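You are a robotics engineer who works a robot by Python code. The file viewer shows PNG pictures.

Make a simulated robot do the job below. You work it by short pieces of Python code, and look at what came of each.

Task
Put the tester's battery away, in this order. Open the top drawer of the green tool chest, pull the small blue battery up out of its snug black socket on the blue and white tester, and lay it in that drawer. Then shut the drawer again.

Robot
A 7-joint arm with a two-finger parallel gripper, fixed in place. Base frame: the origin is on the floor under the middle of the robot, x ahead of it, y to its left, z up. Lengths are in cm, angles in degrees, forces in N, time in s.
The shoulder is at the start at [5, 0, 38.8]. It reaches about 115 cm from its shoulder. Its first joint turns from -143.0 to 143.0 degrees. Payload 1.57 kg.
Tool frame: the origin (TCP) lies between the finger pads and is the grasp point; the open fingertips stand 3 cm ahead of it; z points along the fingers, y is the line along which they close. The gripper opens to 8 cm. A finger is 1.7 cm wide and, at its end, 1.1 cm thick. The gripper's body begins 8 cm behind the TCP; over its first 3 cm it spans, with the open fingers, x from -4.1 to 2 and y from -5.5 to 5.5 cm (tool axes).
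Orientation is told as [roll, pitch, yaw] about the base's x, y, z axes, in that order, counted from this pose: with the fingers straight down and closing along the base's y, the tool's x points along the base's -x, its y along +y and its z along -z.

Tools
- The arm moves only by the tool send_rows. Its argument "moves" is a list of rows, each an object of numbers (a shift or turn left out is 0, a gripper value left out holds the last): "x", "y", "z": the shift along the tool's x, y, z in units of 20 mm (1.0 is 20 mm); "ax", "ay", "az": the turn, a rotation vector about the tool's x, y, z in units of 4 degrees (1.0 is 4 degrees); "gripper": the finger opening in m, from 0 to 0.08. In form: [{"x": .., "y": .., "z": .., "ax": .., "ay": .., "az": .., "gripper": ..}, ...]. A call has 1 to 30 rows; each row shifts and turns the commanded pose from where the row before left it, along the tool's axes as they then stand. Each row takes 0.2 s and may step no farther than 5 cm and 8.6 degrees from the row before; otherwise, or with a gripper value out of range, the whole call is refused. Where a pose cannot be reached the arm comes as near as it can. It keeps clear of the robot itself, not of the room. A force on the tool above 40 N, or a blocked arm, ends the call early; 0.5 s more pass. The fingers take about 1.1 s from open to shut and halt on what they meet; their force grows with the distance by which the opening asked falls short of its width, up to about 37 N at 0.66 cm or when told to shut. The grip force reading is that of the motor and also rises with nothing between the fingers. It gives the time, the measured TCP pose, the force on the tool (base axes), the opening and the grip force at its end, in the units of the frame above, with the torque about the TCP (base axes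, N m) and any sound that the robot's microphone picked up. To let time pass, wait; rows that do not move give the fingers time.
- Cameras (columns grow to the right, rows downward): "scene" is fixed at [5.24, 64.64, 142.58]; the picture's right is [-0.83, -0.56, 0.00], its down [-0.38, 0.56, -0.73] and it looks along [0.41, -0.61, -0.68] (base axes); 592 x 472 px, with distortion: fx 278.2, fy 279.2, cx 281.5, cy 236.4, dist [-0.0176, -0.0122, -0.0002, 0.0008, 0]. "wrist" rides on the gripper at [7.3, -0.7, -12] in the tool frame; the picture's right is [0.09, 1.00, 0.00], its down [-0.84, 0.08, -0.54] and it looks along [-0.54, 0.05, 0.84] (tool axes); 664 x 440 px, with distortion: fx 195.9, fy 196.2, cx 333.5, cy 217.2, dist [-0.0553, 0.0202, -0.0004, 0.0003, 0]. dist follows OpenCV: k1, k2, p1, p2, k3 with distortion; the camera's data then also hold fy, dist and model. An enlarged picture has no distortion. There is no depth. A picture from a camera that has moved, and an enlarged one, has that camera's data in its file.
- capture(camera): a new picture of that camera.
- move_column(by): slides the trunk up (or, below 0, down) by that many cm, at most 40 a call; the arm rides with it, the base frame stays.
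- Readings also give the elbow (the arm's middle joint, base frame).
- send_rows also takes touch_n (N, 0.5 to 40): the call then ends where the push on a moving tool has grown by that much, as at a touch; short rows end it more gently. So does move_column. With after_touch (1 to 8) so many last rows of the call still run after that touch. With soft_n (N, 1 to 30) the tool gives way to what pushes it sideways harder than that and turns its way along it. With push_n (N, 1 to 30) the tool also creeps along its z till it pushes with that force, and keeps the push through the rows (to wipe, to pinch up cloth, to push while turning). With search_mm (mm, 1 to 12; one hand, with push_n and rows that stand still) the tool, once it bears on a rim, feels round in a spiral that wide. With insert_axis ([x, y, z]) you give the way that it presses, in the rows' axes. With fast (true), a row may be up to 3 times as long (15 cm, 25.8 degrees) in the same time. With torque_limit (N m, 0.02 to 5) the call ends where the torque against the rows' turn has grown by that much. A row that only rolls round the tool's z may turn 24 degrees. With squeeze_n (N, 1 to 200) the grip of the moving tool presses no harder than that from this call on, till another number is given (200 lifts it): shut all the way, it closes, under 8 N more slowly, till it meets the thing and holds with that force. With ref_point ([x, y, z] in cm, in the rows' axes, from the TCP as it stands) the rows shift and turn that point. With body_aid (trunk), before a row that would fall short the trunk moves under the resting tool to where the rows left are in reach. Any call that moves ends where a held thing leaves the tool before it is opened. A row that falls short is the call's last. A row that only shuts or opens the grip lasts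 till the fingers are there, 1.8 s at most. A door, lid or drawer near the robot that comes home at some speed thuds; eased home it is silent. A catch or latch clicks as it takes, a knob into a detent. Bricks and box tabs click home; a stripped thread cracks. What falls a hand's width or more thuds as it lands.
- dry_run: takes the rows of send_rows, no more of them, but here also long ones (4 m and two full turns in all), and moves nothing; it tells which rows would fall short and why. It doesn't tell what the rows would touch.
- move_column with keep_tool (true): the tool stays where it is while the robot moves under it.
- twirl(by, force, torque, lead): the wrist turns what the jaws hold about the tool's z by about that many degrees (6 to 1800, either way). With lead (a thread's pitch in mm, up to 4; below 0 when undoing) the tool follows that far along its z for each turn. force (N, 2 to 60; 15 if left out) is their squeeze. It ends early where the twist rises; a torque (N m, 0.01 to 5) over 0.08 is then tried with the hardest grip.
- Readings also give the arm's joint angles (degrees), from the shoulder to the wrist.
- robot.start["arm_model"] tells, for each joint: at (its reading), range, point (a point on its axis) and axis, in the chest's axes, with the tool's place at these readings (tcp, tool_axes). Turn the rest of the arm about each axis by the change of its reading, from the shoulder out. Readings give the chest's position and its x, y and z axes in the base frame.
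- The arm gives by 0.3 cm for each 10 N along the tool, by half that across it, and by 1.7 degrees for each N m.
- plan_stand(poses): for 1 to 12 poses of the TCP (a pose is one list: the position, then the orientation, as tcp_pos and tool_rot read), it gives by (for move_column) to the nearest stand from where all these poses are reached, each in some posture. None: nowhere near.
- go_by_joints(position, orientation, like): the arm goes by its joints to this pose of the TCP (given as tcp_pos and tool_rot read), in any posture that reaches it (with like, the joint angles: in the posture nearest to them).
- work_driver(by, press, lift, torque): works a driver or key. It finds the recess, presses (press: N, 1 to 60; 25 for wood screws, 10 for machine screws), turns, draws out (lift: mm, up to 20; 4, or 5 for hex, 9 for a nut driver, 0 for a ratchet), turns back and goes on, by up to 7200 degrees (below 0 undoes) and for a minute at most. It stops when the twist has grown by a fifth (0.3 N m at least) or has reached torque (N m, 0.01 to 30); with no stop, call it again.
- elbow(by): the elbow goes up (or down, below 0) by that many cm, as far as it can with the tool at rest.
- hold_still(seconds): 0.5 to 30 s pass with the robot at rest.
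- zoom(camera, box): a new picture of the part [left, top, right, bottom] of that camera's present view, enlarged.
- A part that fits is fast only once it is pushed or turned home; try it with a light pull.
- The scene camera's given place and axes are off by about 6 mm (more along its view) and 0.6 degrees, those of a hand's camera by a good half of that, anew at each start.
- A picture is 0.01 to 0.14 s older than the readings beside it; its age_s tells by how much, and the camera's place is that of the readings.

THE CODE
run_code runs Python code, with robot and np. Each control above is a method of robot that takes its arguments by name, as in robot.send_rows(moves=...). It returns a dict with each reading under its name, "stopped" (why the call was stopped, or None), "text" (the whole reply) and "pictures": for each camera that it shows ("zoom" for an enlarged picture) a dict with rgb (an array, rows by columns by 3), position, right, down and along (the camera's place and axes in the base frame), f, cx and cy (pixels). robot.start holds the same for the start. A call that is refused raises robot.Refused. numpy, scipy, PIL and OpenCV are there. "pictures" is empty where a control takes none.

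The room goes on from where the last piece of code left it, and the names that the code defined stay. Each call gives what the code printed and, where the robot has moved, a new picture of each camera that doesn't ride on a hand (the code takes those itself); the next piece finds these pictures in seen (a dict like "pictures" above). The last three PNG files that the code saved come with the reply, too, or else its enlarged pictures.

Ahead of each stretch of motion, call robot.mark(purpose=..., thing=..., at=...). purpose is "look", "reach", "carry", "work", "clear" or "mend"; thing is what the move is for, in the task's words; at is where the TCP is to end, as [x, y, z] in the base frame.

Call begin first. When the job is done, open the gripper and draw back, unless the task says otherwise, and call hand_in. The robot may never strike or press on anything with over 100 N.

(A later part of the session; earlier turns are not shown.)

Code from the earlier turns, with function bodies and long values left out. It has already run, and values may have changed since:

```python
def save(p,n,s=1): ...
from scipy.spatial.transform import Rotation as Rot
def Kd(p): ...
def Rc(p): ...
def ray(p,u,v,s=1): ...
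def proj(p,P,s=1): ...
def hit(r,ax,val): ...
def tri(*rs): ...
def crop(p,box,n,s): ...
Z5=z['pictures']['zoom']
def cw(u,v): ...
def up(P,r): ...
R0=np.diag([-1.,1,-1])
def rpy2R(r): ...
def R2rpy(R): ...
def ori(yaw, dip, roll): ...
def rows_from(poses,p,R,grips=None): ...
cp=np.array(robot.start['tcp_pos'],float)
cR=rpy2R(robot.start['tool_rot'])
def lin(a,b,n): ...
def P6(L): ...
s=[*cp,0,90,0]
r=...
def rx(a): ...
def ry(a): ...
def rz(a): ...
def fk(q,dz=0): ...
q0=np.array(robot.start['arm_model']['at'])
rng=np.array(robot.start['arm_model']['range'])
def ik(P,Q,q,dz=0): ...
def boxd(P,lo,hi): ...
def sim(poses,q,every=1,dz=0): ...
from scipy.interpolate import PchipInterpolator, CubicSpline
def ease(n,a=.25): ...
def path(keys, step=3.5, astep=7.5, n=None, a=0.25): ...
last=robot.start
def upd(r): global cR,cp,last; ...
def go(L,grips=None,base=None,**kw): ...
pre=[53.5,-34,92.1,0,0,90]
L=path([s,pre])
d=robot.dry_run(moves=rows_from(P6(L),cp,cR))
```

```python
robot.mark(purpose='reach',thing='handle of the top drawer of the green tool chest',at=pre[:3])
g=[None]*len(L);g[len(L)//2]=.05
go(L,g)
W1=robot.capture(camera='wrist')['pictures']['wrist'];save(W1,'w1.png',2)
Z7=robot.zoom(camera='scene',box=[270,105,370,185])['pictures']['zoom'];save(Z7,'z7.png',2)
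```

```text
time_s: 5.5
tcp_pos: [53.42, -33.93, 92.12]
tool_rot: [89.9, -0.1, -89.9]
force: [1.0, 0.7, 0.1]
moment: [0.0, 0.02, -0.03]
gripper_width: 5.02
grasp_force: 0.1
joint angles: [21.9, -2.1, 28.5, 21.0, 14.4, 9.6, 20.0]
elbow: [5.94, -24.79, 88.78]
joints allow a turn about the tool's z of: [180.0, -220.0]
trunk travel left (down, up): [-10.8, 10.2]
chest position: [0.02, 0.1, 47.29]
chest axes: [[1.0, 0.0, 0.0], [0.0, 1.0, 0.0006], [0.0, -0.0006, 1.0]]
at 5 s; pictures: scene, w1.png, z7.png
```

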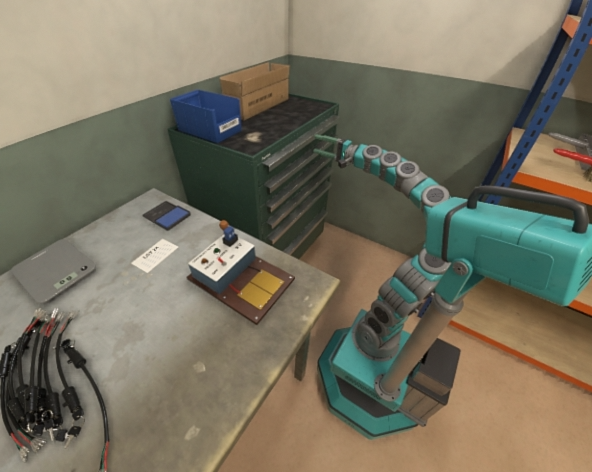

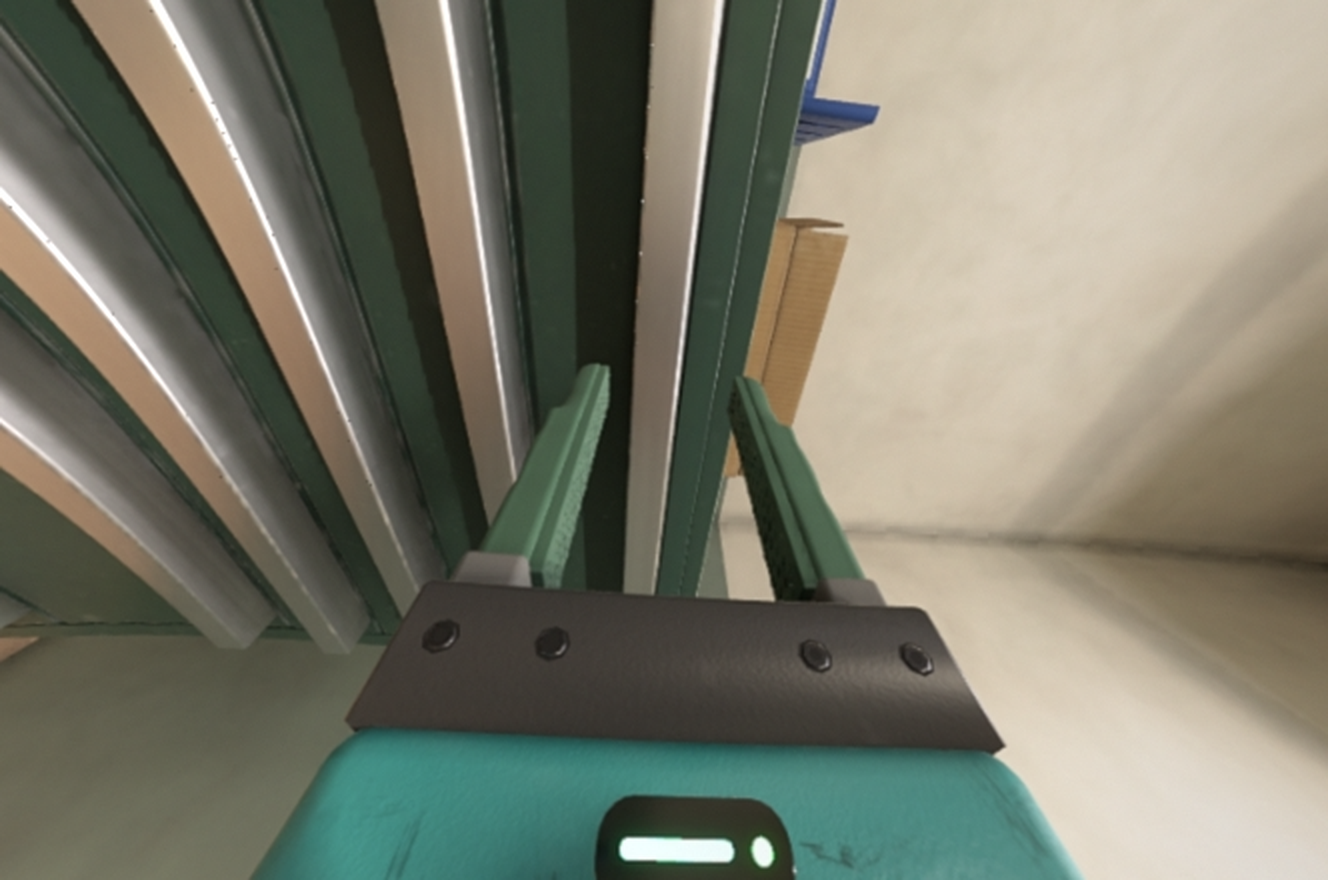

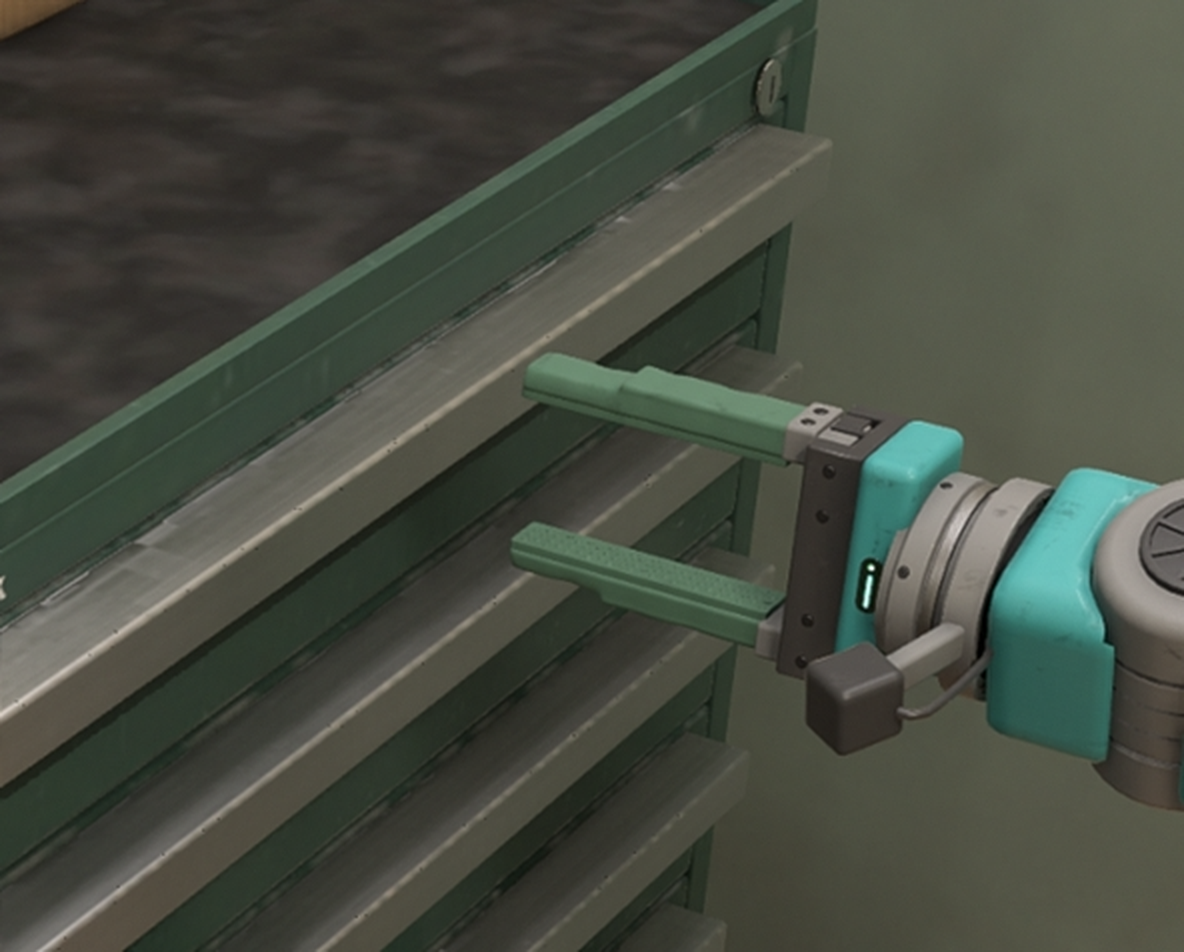

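```python
for x in (59.8,60.3):
    print(x,'top',[hit(ray(W1,*p,2),0,x) for p in [(725,5),(702,200),(683,380),(662,590)]])
    print(x,'bot',[hit(ray(W1,*p,2),0,x) for p in [(653,5),(642,200),(633,380),(624,590)]])
    print('h2 bot',[hit(ray(W1,*p,2),0,x) for p in [(376,5),(420,205),(460,420)]], 'h3 bot',hit(ray(W1,201,205,2),0,x))
print('scene', hit(ray(Z5,373,146,2),0,59.8),hit(ray(Z5,382,359,2),0,59.8))
tips=[cp+cR@np.array(v) for v in [(.85,-2.5,3),(.85,2.5,3),(-.85,-2.5,3),(-.85,2.5,3)]]
print(proj(W1,tips,2),proj(Z7,tips,2))
```

```text
59.8 top [array([ 59.8 , -21.13,  92.92]), array([ 59.8 , -26.91,  92.93]), array([ 59.8 , -35.03,  93.07]), array([ 59.8 , -52.42,  93.46])]
59.8 bot [array([ 59.8 , -21.36,  90.49]), array([ 59.8 , -27.14,  90.47]), array([ 59.8 , -35.27,  90.5 ]), array([ 59.8 , -52.7 ,  90.58])]
h2 bot [array([ 59.8 , -22.27,  81.2 ]), array([ 59.8 , -28.07,  81.21]), array([ 59.8 , -38.55,  80.98])] h3 bot [ 59.8  -28.91  72.04]
60.3 top [array([ 60.3 , -20.98,  92.96]), array([ 60.3 , -26.91,  92.97]), array([ 60.3 , -35.26,  93.11]), array([ 60.3 , -53.11,  93.51])]
60.3 bot [array([ 60.3 , -21.22,  90.47]), array([ 60.3 , -27.15,  90.45]), array([ 60.3 , -35.5 ,  90.47]), array([ 60.3 , -53.4 ,  90.56])]
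h2 bot [array([ 60.3 , -22.15,  80.92]), array([ 60.3 , -28.1 ,  80.93]), array([ 60.3 , -38.87,  80.7 ])] h3 bot [ 60.3  -28.97  71.51]
scene [59.8  -7.56 81.63] [59.8  -7.69 72.29]
[[608.03 364.21]
 [727.59 374.3 ]
 [607.59 400.63]
 [720.99 409.7 ]] [[500.89 550.42]
 [511.51 413.97]
 [524.41 532.5 ]
 [535.64 396.75]]
at 5 s; pictures: none, as the robot has not moved
```

```python
hg=[59.2,-34,91.7,0,0,90]
robot.mark(purpose='reach',thing='handle of the top drawer of the green tool chest',at=hg[:3])
L=list(path([pre,[56,-34,91.75,0,0,90],hg],step=1.5))
go(L+[hg],[None]*len(L)+[0.0])
W2=robot.capture(camera='wrist')['pictures']['wrist'];save(W2,'w2.png',2)
Z8=robot.zoom(camera='scene',box=[285,115,345,165])['pictures']['zoom'];save(Z8,'z8.png',2)
```

```text
time_s: 7.6
tcp_pos: [59.32, -34.06, 91.6]
tool_rot: [90.0, 0.2, -90.2]
force: [-2.3, -0.2, -3.4]
moment: [-0.13, -0.04, 0.37]
gripper_width: 2.38
grasp_force: 37.0
joint angles: [13.9, -0.2, 27.8, 19.0, 16.4, 8.9, 19.1]
elbow: [11.8, -24.77, 88.87]
joints allow a turn about the tool's z of: [180.0, -220.0]
trunk travel left (down, up): [-10.8, 10.2]
chest position: [0.06, 0.08, 47.27]
chest axes: [[1.0, 0.0, -0.0009], [0.0, 1.0, 0.0011], [0.0009, -0.0011, 1.0]]
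at 8 s; pictures: scene, w2.png, z8.png
```

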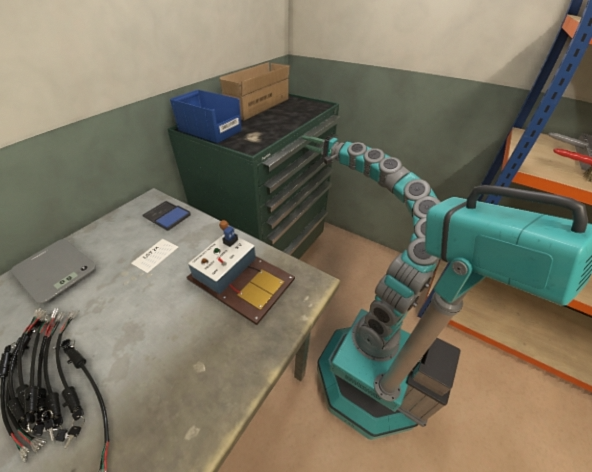

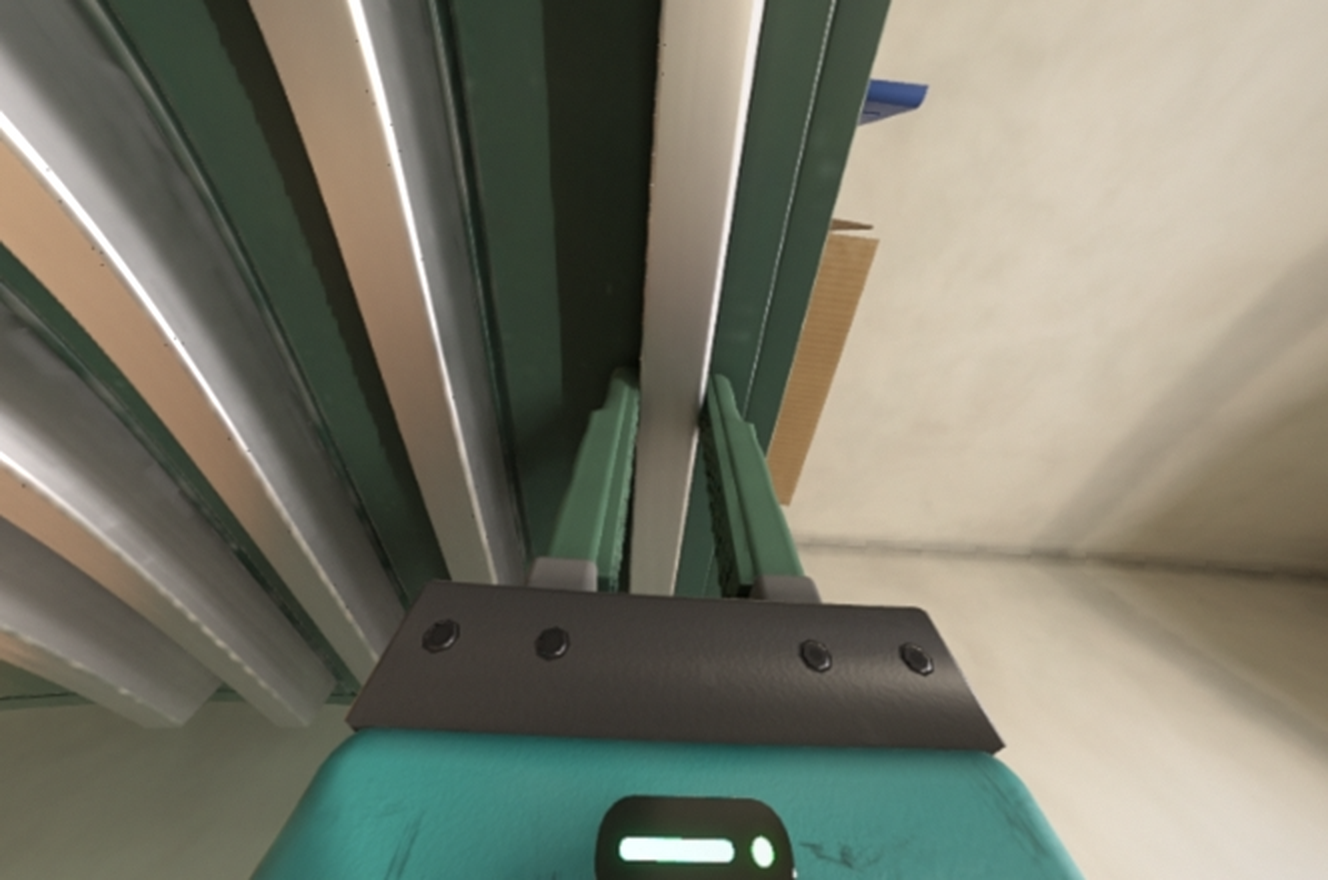

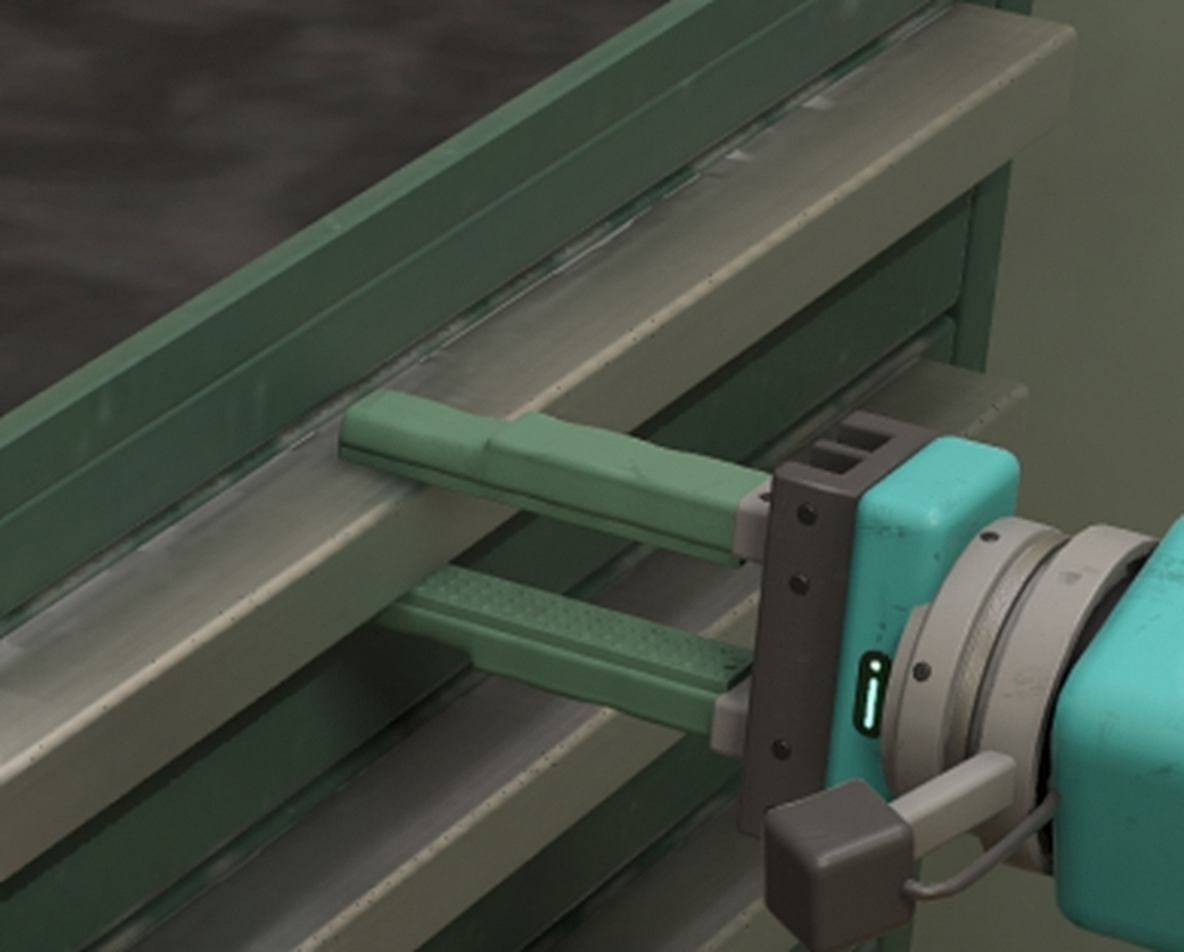

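```python
n=22;dist=21
st=np.diff(np.r_[0,ease(n,.35)])*dist
rows=[dict(z=float(-v/2)) for v in st]
print(robot.dry_run(moves=rows)['text'])
robot.mark(purpose='work',thing='top drawer of the green tool chest (pull open)',at=[59.2-dist,-34,91.65])
upd(robot.send_rows(moves=rows,soft_n=8))
W3=robot.capture(camera='wrist')['pictures']['wrist'];save(W3,'w3.png',2)
Z9=robot.zoom(camera='scene',box=[250,100,400,215])['pictures']['zoom'];save(Z9,'z9.png',2)
```

```text
every row is in reach
time_s: 12.4
tcp_pos: [38.32, -34.2, 91.6]
tool_rot: [90.4, 0.1, -90.6]
force: [4.0, -3.6, 0.1]
moment: [-0.29, -0.39, -0.2]
gripper_width: 2.38
grasp_force: 36.4
joint angles: [44.9, -5.5, 33.4, 24.0, 8.4, 13.5, 21.4]
elbow: [-7.1, -20.82, 86.46]
joints allow a turn about the tool's z of: [180.0, -200.0]
trunk travel left (down, up): [-10.8, 10.2]
chest position: [0.01, 0.08, 47.29]
chest axes: [[1.0, 0.0, 0.0003], [0.0, 1.0, 0.001], [-0.0003, -0.001, 1.0]]
at 12 s; pictures: scene, w3.png, z9.png
```

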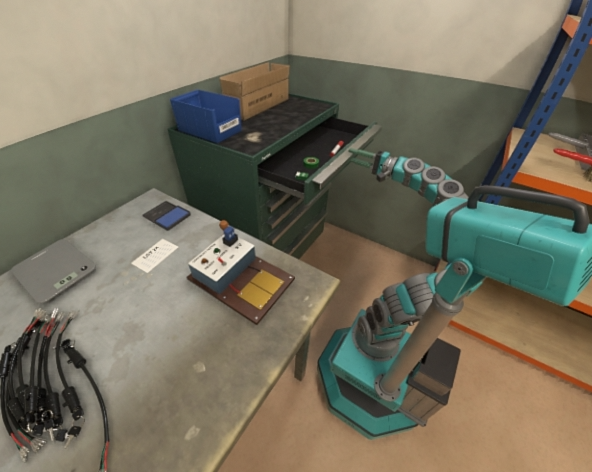

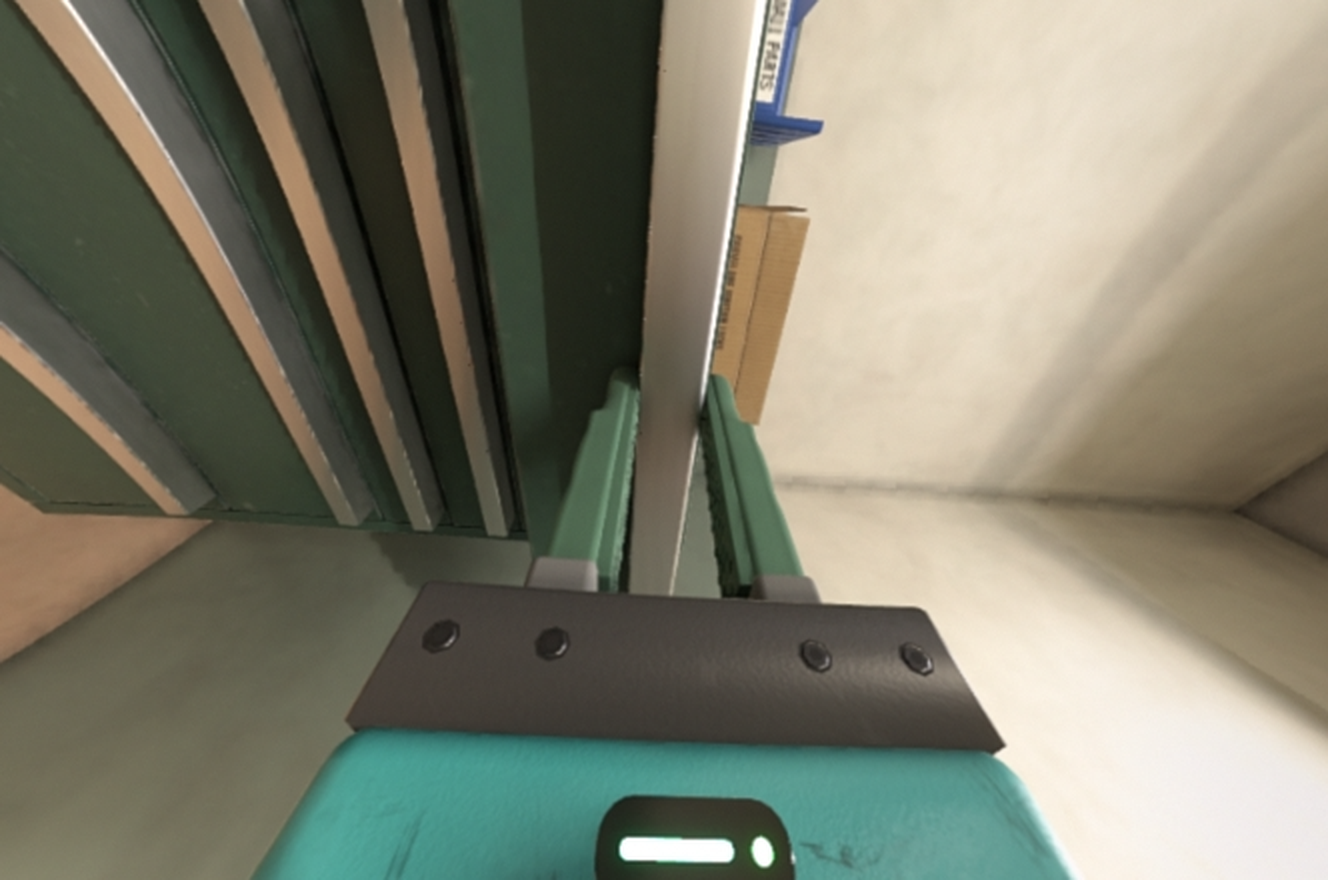

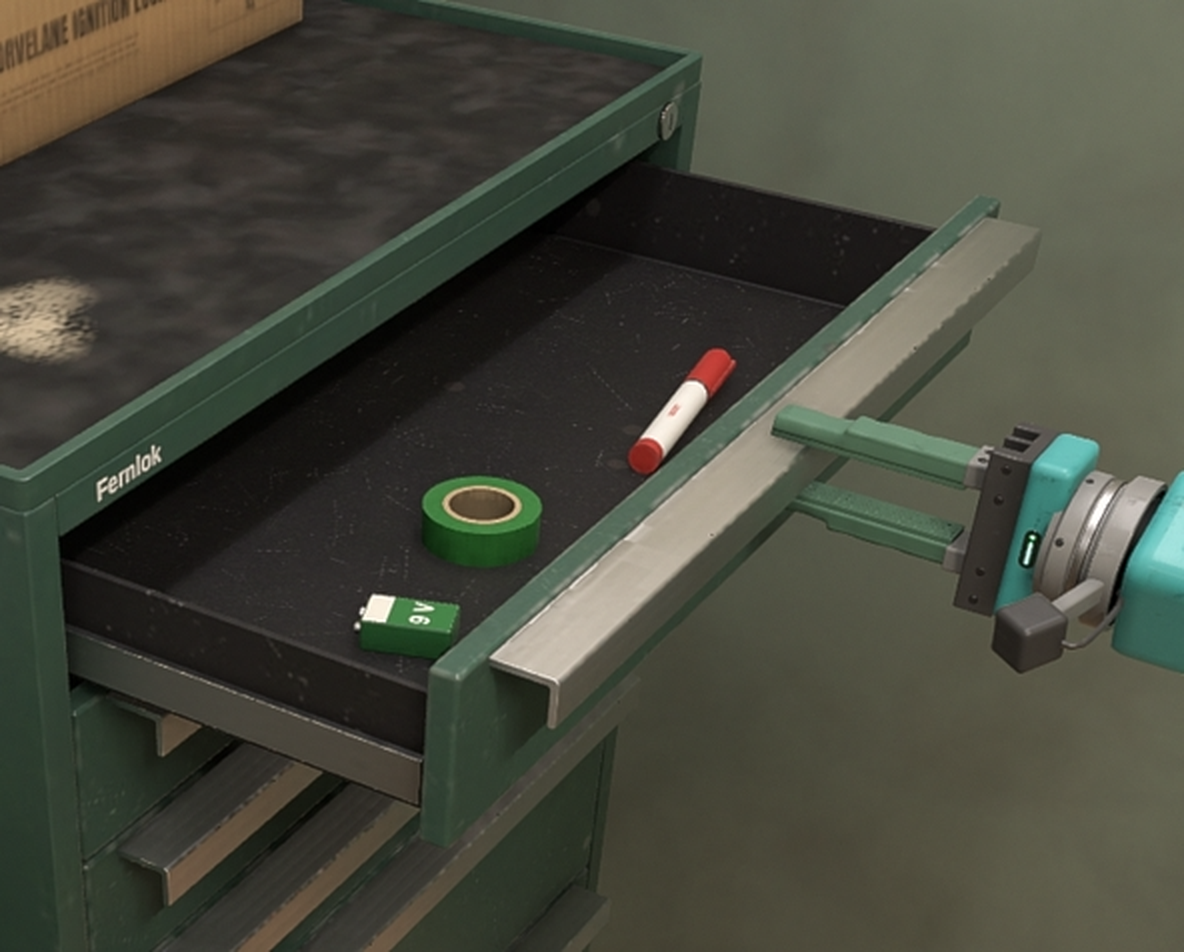

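```python
print('handle',hit(ray(Z9,555,682,2),2,93.33),hit(ray(Z9,1040,230,2),2,93.5))
print('front panel top',hit(ray(Z9,429,668,2),2,93.75),hit(ray(Z9,456,679,2),2,93.75),hit(ray(Z9,980,196,2),2,93.95))
a=hit(ray(Z9,62,559,2),0,63.3);print('side wall top L',a, hit(ray(Z9,426,686,2),1,a[1]))
b=hit(ray(Z9,800,198,2),2,a[2]+.2);print('side wall top R',b,'floor',hit(ray(Z9,700,270,2),1,b[1]),hit(ray(Z9,840,305,2),1,b[1]))
zf=85.7
print('tape',hit(ray(Z9,482,503,2),2,zf+1.9),'batt',hit(ray(Z9,412,613,2),2,zf+1.7),'marker',hit(ray(Z9,644,458,2),2,zf+.9),hit(ray(Z9,718,360,2),2,zf+.9))
q=np.array(last['joint angles'])
def tipto(t,yaw,dip,roll): return [*(np.array(t)-3*ori(yaw,dip,roll)[:,2]),yaw,dip,roll]
h=[*cp,0,0,90]
for dip in (30,35):
    G=tipto([51.9,23.9,88.1],0,dip,0);PG=tipto(np.array([51.9,23.9,88.1])-6*ori(0,dip,0)[:,2],0,dip,0)
    L=path([h,[34,-32,91.7,0,0,90],[33.5,-18,92.5,4,15,65],[34,2,94,6,dip-3,25],PG]);print(len(L))
    q1=sim(P6(L),q,3); print(robot.dry_run(moves=rows_from(P6(L),cp,cR)[:30])['text'])
    q1=sim(P6([G]),q1)
```

```text
handle [39.06 -7.5  93.33] [ 39.   -66.04  93.5 ]
front panel top [43.65 -4.87 93.75] [42.28 -4.77 93.75] [ 43.41 -67.9   93.95]
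side wall top L [63.3  -5.03 92.59] [43.82 -5.03 92.73]
side wall top R [ 53.2  -64.59  92.79] floor [ 58.96 -64.59  87.08] [ 49.49 -64.59  87.07]
tape [ 54.52 -29.11  87.6 ] batt [ 51.92 -17.76  87.4 ] marker [ 50.61 -40.38  86.6 ] [ 52.68 -54.16  86.6 ]
24
2 [ 34.97 -32.99  91.65] [50. -6. 34. 24.  7. 15. 23.] err 0.0 table 20.7 elbow [ -9. -19.  86.] minx -11.8
5 [ 33.58 -24.8   92.09] [52. -9. 30. 26.  5. 16. 22.] err 0.0 table 21.0 elbow [-11. -13.  89.] minx -13.6
8 [ 33.51 -15.57  92.68] [ 43. -12.  22.  26.   5.  18.  18.] err 0.0 table 22.9 elbow [-11.  -7.  93.] minx -14.4
11 [33.68 -6.15 93.57] [ 26. -13.  12.  26.   9.  19.  12.] err 0.0 table 24.9 elbow [-11.  -2.  96.] minx -15.7
14 [34.18  3.9  93.99] [  8. -14.  -2.  25.  19.  20.   7.] err 0.0 table 25.4 elbow [-10.   4.  97.] minx -15.7
17 [37.38 13.43 93.68] [ -4. -12. -14.  23.  28.  21.   8.] err 0.0 table 23.2 elbow [-7. 11. 96.] minx -12.6
20 [42.05 21.05 92.99] [ -5.  -9. -19.  20.  32.  21.  13.] err 0.0 table 22.7 elbow [-2. 16. 96.] minx -7.6
23 [44.11 23.9  92.6 ] [ -3.  -7. -21.  18.  32.  22.  16.] err 0.0 table 22.3 elbow [ 1. 18. 95.] minx -5.4
would fall short: row 14, 15, 16, 17, 18 (row 14: the arm would meet the robot's body; short by 3.0 cm and 6.0 degrees; another posture of the arm reaches the last pose; with body_aid the robot looks for a place from which the rows are in reach)
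0 [49.3 23.9 89.6] [ -4.  -6. -22.  19.  33.  19.  15.] err 0.0 table 19.4 elbow [ 5. 19. 95.] minx -3.1
24
2 [ 34.93 -32.97  91.65] [50. -6. 34. 24.  7. 15. 23.] err 0.0 table 20.7 elbow [ -9. -19.  86.] minx -11.8
5 [ 33.58 -24.62  92.1 ] [52. -9. 30. 26.  5. 16. 22.] err 0.0 table 21.0 elbow [-11. -13.  89.] minx -13.7
8 [ 33.51 -15.38  92.7 ] [ 43. -12.  22.  26.   5.  18.  18.] err 0.0 table 23.0 elbow [-11.  -7.  93.] minx -14.4
11 [33.68 -6.32 93.56] [ 26. -13.  10.  25.  10.  21.  13.] err 0.0 table 24.8 elbow [-10.  -2.  96.] minx -14.8
14 [34.16  3.75 94.  ] [ 10. -13.  -2.  24.  19.  23.   8.] err 0.0 table 25.6 elbow [-9.  4. 98.] minx -14.1
17 [37.52 13.37 93.89] [  0. -10. -12.  21.  27.  23.   8.] err 0.0 table 24.6 elbow [-5. 11. 98.] minx -10.7
20 [42.4  21.03 93.51] [ -1.  -7. -17.  18.  31.  24.  13.] err 0.0 table 24.4 elbow [ 1. 16. 97.] minx -5.4
23 [44.53 23.9  93.26] [  1.  -6. -19.  16.  31.  25.  16.] err 0.0 table 23.6 elbow [ 3. 18. 97.] minx -3.2
would fall short: row 13, 14, 15, 16 (row 13: the arm would meet the robot's body; short by 0.6 cm and 1.0 degrees; another posture of the arm reaches the last pose; with body_aid the robot looks for a place from which the rows are in reach)
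0 [49.44 23.9  89.82] [ -0.  -5. -20.  17.  32.  22.  16.] err 0.0 table 20.7 elbow [ 7. 18. 96.] minx -1.4
at 12 s; pictures: scene
```

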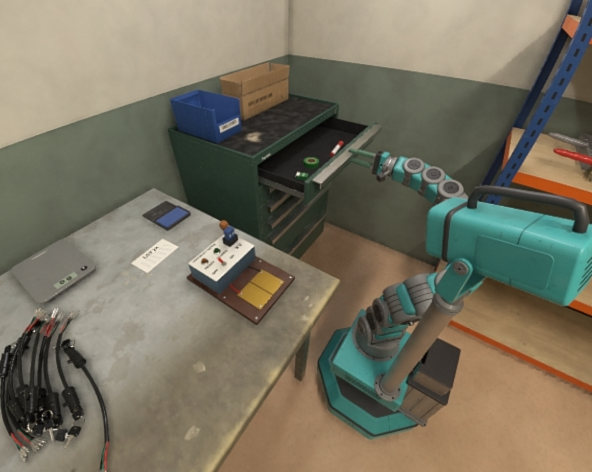

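```python
def handpts(P,Q,w):
    pts=[]
    for sy in(-1,1):
        for z in np.arange(-8,3.01,1):
            for x in(-.85,.85):
                for y in (w/2,w/2+(1.1 if z>-.5 else 1.6)): pts.append((x,sy*y,z))
    for z in(-8,-9.5,-11):
        for x in(-4.1,-1,2):
            for y in(-5.5,-2,2,5.5):pts.append((x,y,z))
    for z in(-14.5,-10):
        for x in(5,10):
            for y in(-3,1.6):pts.append((x,y,z))
    for z in(-13,-16,-19,-22,-25):
        for a in np.arange(0,6.28,.5):pts.append((5*np.cos(a),5*np.sin(a),z))
    return np.array(pts)@Q.T+P
OB={'handle':([39,-66,90.4],[42.4,-7.5,92.8]),'front':([42.3,-68.5,84.3],[43.9,-4.8,93.3]),'side':([43,-5.4,85],[63,-4.8,92.3]),'chest':([63.2,-71,10],[108,-2.7,97.1]),'tester':([44.6,21.2,78],[55.5,37,85]),'table':([20,12.9,72],[106,200,79.3]),'batt':([50.6,22.6,85],[52.3,25.2,90])}
def clear(L,w):
    return {k:round(float(min(boxd(handpts(P,Q,w),*b).min() for P,Q in P6(L))),1) for k,b in OB.items()}
DIP=35
PG=tipto(np.array([51.9,23.9,88.0])-5.5*ori(0,DIP,0)[:,2],0,DIP,0)
bk=[34.2,-34,91.8,0,0,90]
L1=path([h,bk],step=1.6)
L2=path([bk,[34.6,-29.5,98.5,0,9,84],[42,-10,101.5,0,26,50],[43.8,12,97.5,0,34,12],PG],step=4);print(len(L1),len(L2))
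sim(P6(list(L1)+list(L2)),q,3); print(robot.dry_run(moves=rows_from(P6([bk]+list(L2)),cp,cR))['text']);print(clear(L2,5))
```

```text
4 21
2 [ 34.99 -34.04  91.76] [49. -6. 34. 24.  8. 15. 22.] err 0.0 table 20.7 elbow [ -9. -20.  86.] minx -11.4
5 [ 34.23 -33.13  93.7 ] [47. -6. 31. 23.  9. 17. 25.] err 0.0 table 20.9 elbow [ -9. -18.  88.] minx -11.3
8 [ 35.41 -26.52  99.49] [40. -7. 19. 20. 14. 20. 31.] err 0.0 table 21.5 elbow [ -7. -12.  96.] minx -8.8
11 [ 40.11 -16.24 101.21] [31. -7.  9. 19. 17. 22. 28.] err 0.0 table 22.3 elbow [ -2.  -5. 100.] minx -6.3
14 [ 42.55  -5.17 101.21] [22. -7.  1. 18. 20. 24. 23.] err 0.0 table 23.0 elbow [  0.   1. 102.] minx -5.1
17 [43.35  5.97 99.05] [12. -7. -7. 18. 23. 24. 16.] err 0.0 table 23.8 elbow [  1.   8. 101.] minx -4.8
20 [44.24 16.82 95.95] [  4.  -7. -14.  17.  28.  25.  14.] err 0.0 table 23.8 elbow [ 2. 14. 99.] minx -4.0
23 [44.89 23.39 93.11] [  1.  -6. -19.  16.  31.  25.  16.] err 0.0 table 23.6 elbow [ 3. 18. 97.] minx -3.1
every row is in reach
{'handle': 1.9, 'front': 3.6, 'side': 4.6, 'chest': 17.4, 'tester': 5.5, 'table': 11.1, 'batt': 3.5}
at 12 s; pictures: scene
```

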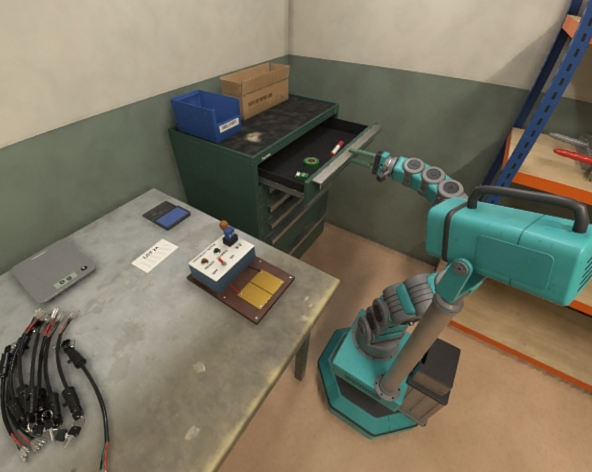

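```python
G=tipto([51.9,23.9,88.0],0,DIP,0);U=list(G);U[2]+=5
PL=tipto([57,-16,87.4],0,90-DIP,180);PU=list(PL);PU[2]+=11
L3=path([U,[50,12,100,0,42,70],[53.5,-10,103,0,53,165],PU,PL],step=4,astep=8.4);print(len(L3))
q1=sim(P6(list(L1)+list(L2)+[G,U]),q,100);sim(P6(L3),q1,3)
LL=[bk]+list(L2[2::3])+[G,U]+list(L3[2::3])+[PL]
print(len(LL),robot.dry_run(moves=rows_from(P6(LL),cp,cR))['text']);print(clear(L3,4))
```

```text
31
2 [49.45 22.91 95.35] [  7.  -3. -17.  12.  29.  26.  23.] err 0.0 table 20.0 elbow [ 9. 17. 98.] minx 1.2
5 [49.53 20.03 96.99] [ 12.  -3. -15.  11.  31.  28.  38.] err 0.0 table 19.4 elbow [ 10.  15. 100.] minx 2.1
8 [49.75 15.89 98.82] [ 18.  -2. -13.  10.  32.  30.  58.] err 0.0 table 18.5 elbow [ 11.  12. 101.] minx 3.3
11 [ 50.05  11.3  100.16] [ 23.  -1. -11.   8.  32.  33.  79.] err 0.0 table 17.6 elbow [ 13.   9. 102.] minx 4.4
14 [ 50.53   6.52 101.26] [ 27.   1.  -8.   5.  32.  35. 102.] err 0.0 table 16.9 elbow [ 15.   5. 103.] minx 4.9
17 [ 51.31   1.34 102.21] [ 27.   5.  -6.  -1.  28.  39. 127.] err 2.3 table 16.7 elbow [ 20.  -0. 102.] minx 4.9
18 [ 51.65  -0.54 102.46] [  5.   7.  -1.  -3.   5.  39. 131.] err 8.2 table 14.6 elbow [ 22.  -1. 102.] minx 4.9
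19 [ 52.01  -2.54 102.67] [  5.   8.   0.  -4.   4.  39. 137.] err 9.8 table 14.6 elbow [ 23.  -2. 101.] minx 4.9
20 [ 52.42  -4.66 102.84] [  9.   6.   0.  -0.   6.  37. 143.] err 7.7 table 16.2 elbow [ 20.  -3. 102.] minx 4.9
21 [ 52.87  -6.91 102.95] [ 11.   9.   1.  -4.   8.  39. 150.] err 10.1 table 16.0 elbow [ 23.  -5. 101.] minx 4.9
22 [ 53.36  -9.32 103.  ] [ 15.   9.   1.  -4.  10.  39. 156.] err 10.0 table 16.6 elbow [ 24.  -6. 101.] minx 4.9
23 [ 54.08 -12.17 102.7 ] [ 19.   9.   1.  -4.  13.  39. 162.] err 9.7 table 17.2 elbow [ 24.  -8. 100.] minx 4.9
24 [ 55.08 -15.39 101.58] [ 23.  10.   1.  -4.  15.  39. 167.] err 9.3 table 18.0 elbow [ 25. -10. 100.] minx 4.9
25 [ 55.28 -16.    98.43] [ 23.  11.   2.  -4.  16.  39. 168.] err 9.5 table 18.3 elbow [ 26. -11.  99.] minx 4.9
26 [ 55.28 -16.    95.46] [ 25.   9.   1.   0.  16.  39. 166.] err 2.7 table 18.2 elbow [ 25. -10. 100.] minx 4.9
29 [ 55.28 -16.    90.29] [ 26.   4.   0.   9.  15.  33. 160.] err 0.0 table 18.5 elbow [ 21.  -8. 101.] minx 4.9
21 would fall short: row 17, 18, 19 (row 17: joint 1, 6 at its end (1 is at the shoulder); short by 5.5 cm and 21.0 degrees; another posture of the arm reaches the last pose; with body_aid the robot looks for a place from which the rows are in reach)
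{'handle': 4.8, 'front': 3.3, 'side': 5.4, 'chest': 5.5, 'tester': 7.4, 'table': 13.0, 'batt': 2.5}
at 12 s; pictures: scene
```

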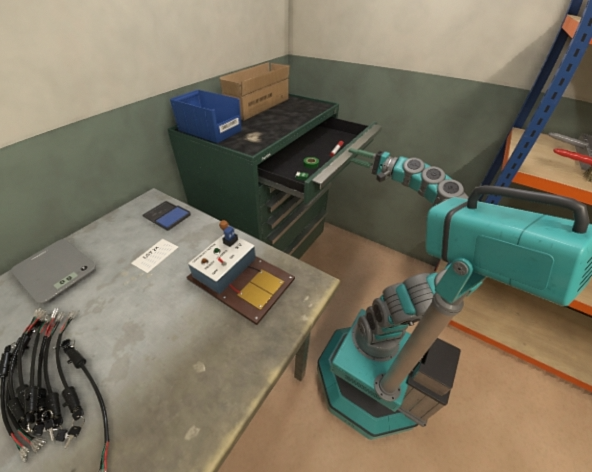

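```python
DIP=40
T=np.array([51.8,23.9,88.0])
PG=tipto(T-5.5*ori(0,DIP,0)[:,2],0,DIP,0)
L2=path([bk,[34.6,-29.5,98.5,0,9,84],[42,-10,101.5,0,27,50],[43.8,12,97.5,0,38,12],PG],step=4);print(len(L2),clear(L2,5))
G=tipto(T,0,DIP,0);U=list(G);U[2]+=5
PL=tipto([58,-16,87.4],0,90-DIP,180)
L3=path([U,tipto([53,12,97],0,38,75),tipto([55.5,-5,97.8],0,39,155),tipto([57.7,-14.5,94],0,47,178),PL],step=4,astep=8.4,a=.18);print(len(L3))
q1=sim(P6(list(L1)+list(L2)+[G,U]),q,100);sim(P6(L3),q1,2)
LL=[bk]+list(L2[2::3])+[G,U]+list(L3[1::2])+[PL]
print(len(LL),robot.dry_run(moves=rows_from(P6(LL),cp,cR))['text']);print(clear(L3,4))
print(robot.dry_run(moves=rows_from(P6([bk]+list(L2)),cp,cR))['text'])
```

```text
21 {'handle': 1.9, 'front': 3.5, 'side': 4.5, 'chest': 17.3, 'tester': 5.9, 'table': 11.6, 'batt': 3.5}
27
1 [49.54 23.24 95.28] [  9.  -2. -16.  10.  29.  29.  23.] err 0.0 table 18.3 elbow [11. 16. 99.] minx 3.3
3 [49.67 21.37 96.2 ] [ 11.  -2. -16.  10.  30.  29.  34.] err 0.0 table 18.6 elbow [ 11.  15. 100.] minx 3.0
5 [49.9  18.85 97.24] [ 14.  -2. -15.  11.  31.  29.  47.] err 0.0 table 18.9 elbow [ 10.  14. 100.] minx 2.7
7 [50.18 16.13 98.1 ] [ 17.  -3. -14.  11.  32.  29.  59.] err 0.0 table 19.1 elbow [ 10.  13. 100.] minx 2.6
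9 [50.5  13.24 98.7 ] [ 20.  -3. -13.  11.  33.  29.  72.] err 0.0 table 19.2 elbow [ 11.  12. 101.] minx 2.5
11 [50.84 10.24 99.01] [ 23.  -3. -11.  12.  35.  28.  85.] err 0.0 table 19.3 elbow [ 11.  10. 101.] minx 2.5
13 [51.21  7.23 99.27] [ 27.  -3. -10.  12.  36.  28.  97.] err 0.0 table 19.1 elbow [ 11.   9. 102.] minx 2.7
15 [51.66  4.01 99.48] [ 30.  -2.  -9.  12.  37.  29. 110.] err 0.0 table 18.9 elbow [ 12.   7. 102.] minx 3.1
17 [52.23  0.35 99.62] [ 34.  -2.  -8.  12.  38.  29. 123.] err 0.0 table 18.5 elbow [ 13.   5. 102.] minx 3.8
19 [52.99 -4.01 99.69] [ 38.  -1.  -7.  11.  38.  29. 136.] err 0.0 table 18.3 elbow [ 14.   2. 102.] minx 4.5
21 [54.35 -9.81 98.75] [ 42.   2.  -6.   9.  38.  31. 150.] err 0.0 table 18.2 elbow [ 17.  -3. 102.] minx 4.9
23 [ 55.85 -15.21  94.67] [ 45.   4.  -6.   8.  36.  33. 158.] err 0.0 table 18.7 elbow [ 20.  -7. 101.] minx 4.9
25 [ 56.06 -15.98  90.32] [ 44.   3.  -6.  11.  36.  30. 153.] err 0.0 table 18.2 elbow [ 20.  -6. 101.] minx 4.9
24 every row is in reach
{'handle': 4.0, 'front': 2.9, 'side': 3.7, 'chest': 4.5, 'tester': 7.4, 'table': 13.1, 'batt': 2.5}
every row is in reach
at 12 s; pictures: scene
```

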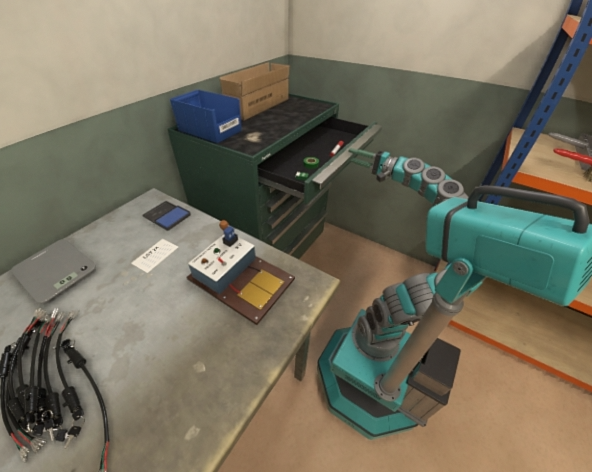

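```python
robot.mark(purpose='clear',thing='handle of the top drawer',at=bk[:3])
upd(robot.send_rows(moves=[dict(gripper=.05)]+rows_from(P6(L1),cp,cR)))
assert last['stopped'] is None and last['gripper_width']>4.5
robot.mark(purpose='reach',thing='small blue battery',at=[float(v) for v in PG[:3]])
go(L2)
W4=robot.capture(camera='wrist')['pictures']['wrist'];save(W4,'w4.png',2)
u,v=proj(W4,[51.5,23.9,87.5])[0]
ZW4=robot.zoom(camera='wrist',box=[int(u-75),int(v-45),int(u+75),int(v+55)])['pictures']['zoom'];save(ZW4,'zw4.png',2)
Z10=robot.zoom(camera='scene',box=[205,205,285,270])['pictures']['zoom'];save(Z10,'z10.png',2)
```

```text
time_s: 15.5
tcp_pos: [34.04, -33.98, 91.7]
tool_rot: [90.5, 0.1, -89.5]
force: [0.0, 0.0, -0.6]
moment: [0.01, -0.01, -0.02]
gripper_width: 5.0
grasp_force: 0.0
joint angles: [55.9, -4.9, 31.1, 24.4, 20.6, 16.7, 13.9]
elbow: [-8.78, -18.29, 87.42]
joints allow a turn about the tool's z of: [180.0, -190.0]
trunk travel left (down, up): [-10.8, 10.2]
chest position: [-0.05, -0.05, 47.14]
chest axes: [[1.0, 0.0, 0.001], [0.0, 1.0, 0.0003], [-0.001, -0.0003, 1.0]]
time_s: 22.7
tcp_pos: [45.5, 23.87, 93.4]
tool_rot: [0.0, -49.7, -0.2]
force: [0.3, -0.4, -0.1]
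moment: [0.01, -0.03, -0.02]
gripper_width: 5.0
grasp_force: 0.0
joint angles: [83.7, -18.1, -12.9, 17.1, 97.2, 39.3, -16.2]
elbow: [13.95, 30.59, 90.55]
joints allow a turn about the tool's z of: [180.0, 0.0]
trunk travel left (down, up): [-10.8, 10.2]
chest position: [0.02, 0.15, 47.21]
chest axes: [[1.0, 0.0, -0.0002], [0.0, 1.0, -0.003], [0.0002, 0.003, 1.0]]
at 23 s; pictures: scene, w4.png, zw4.png, z10.png
```

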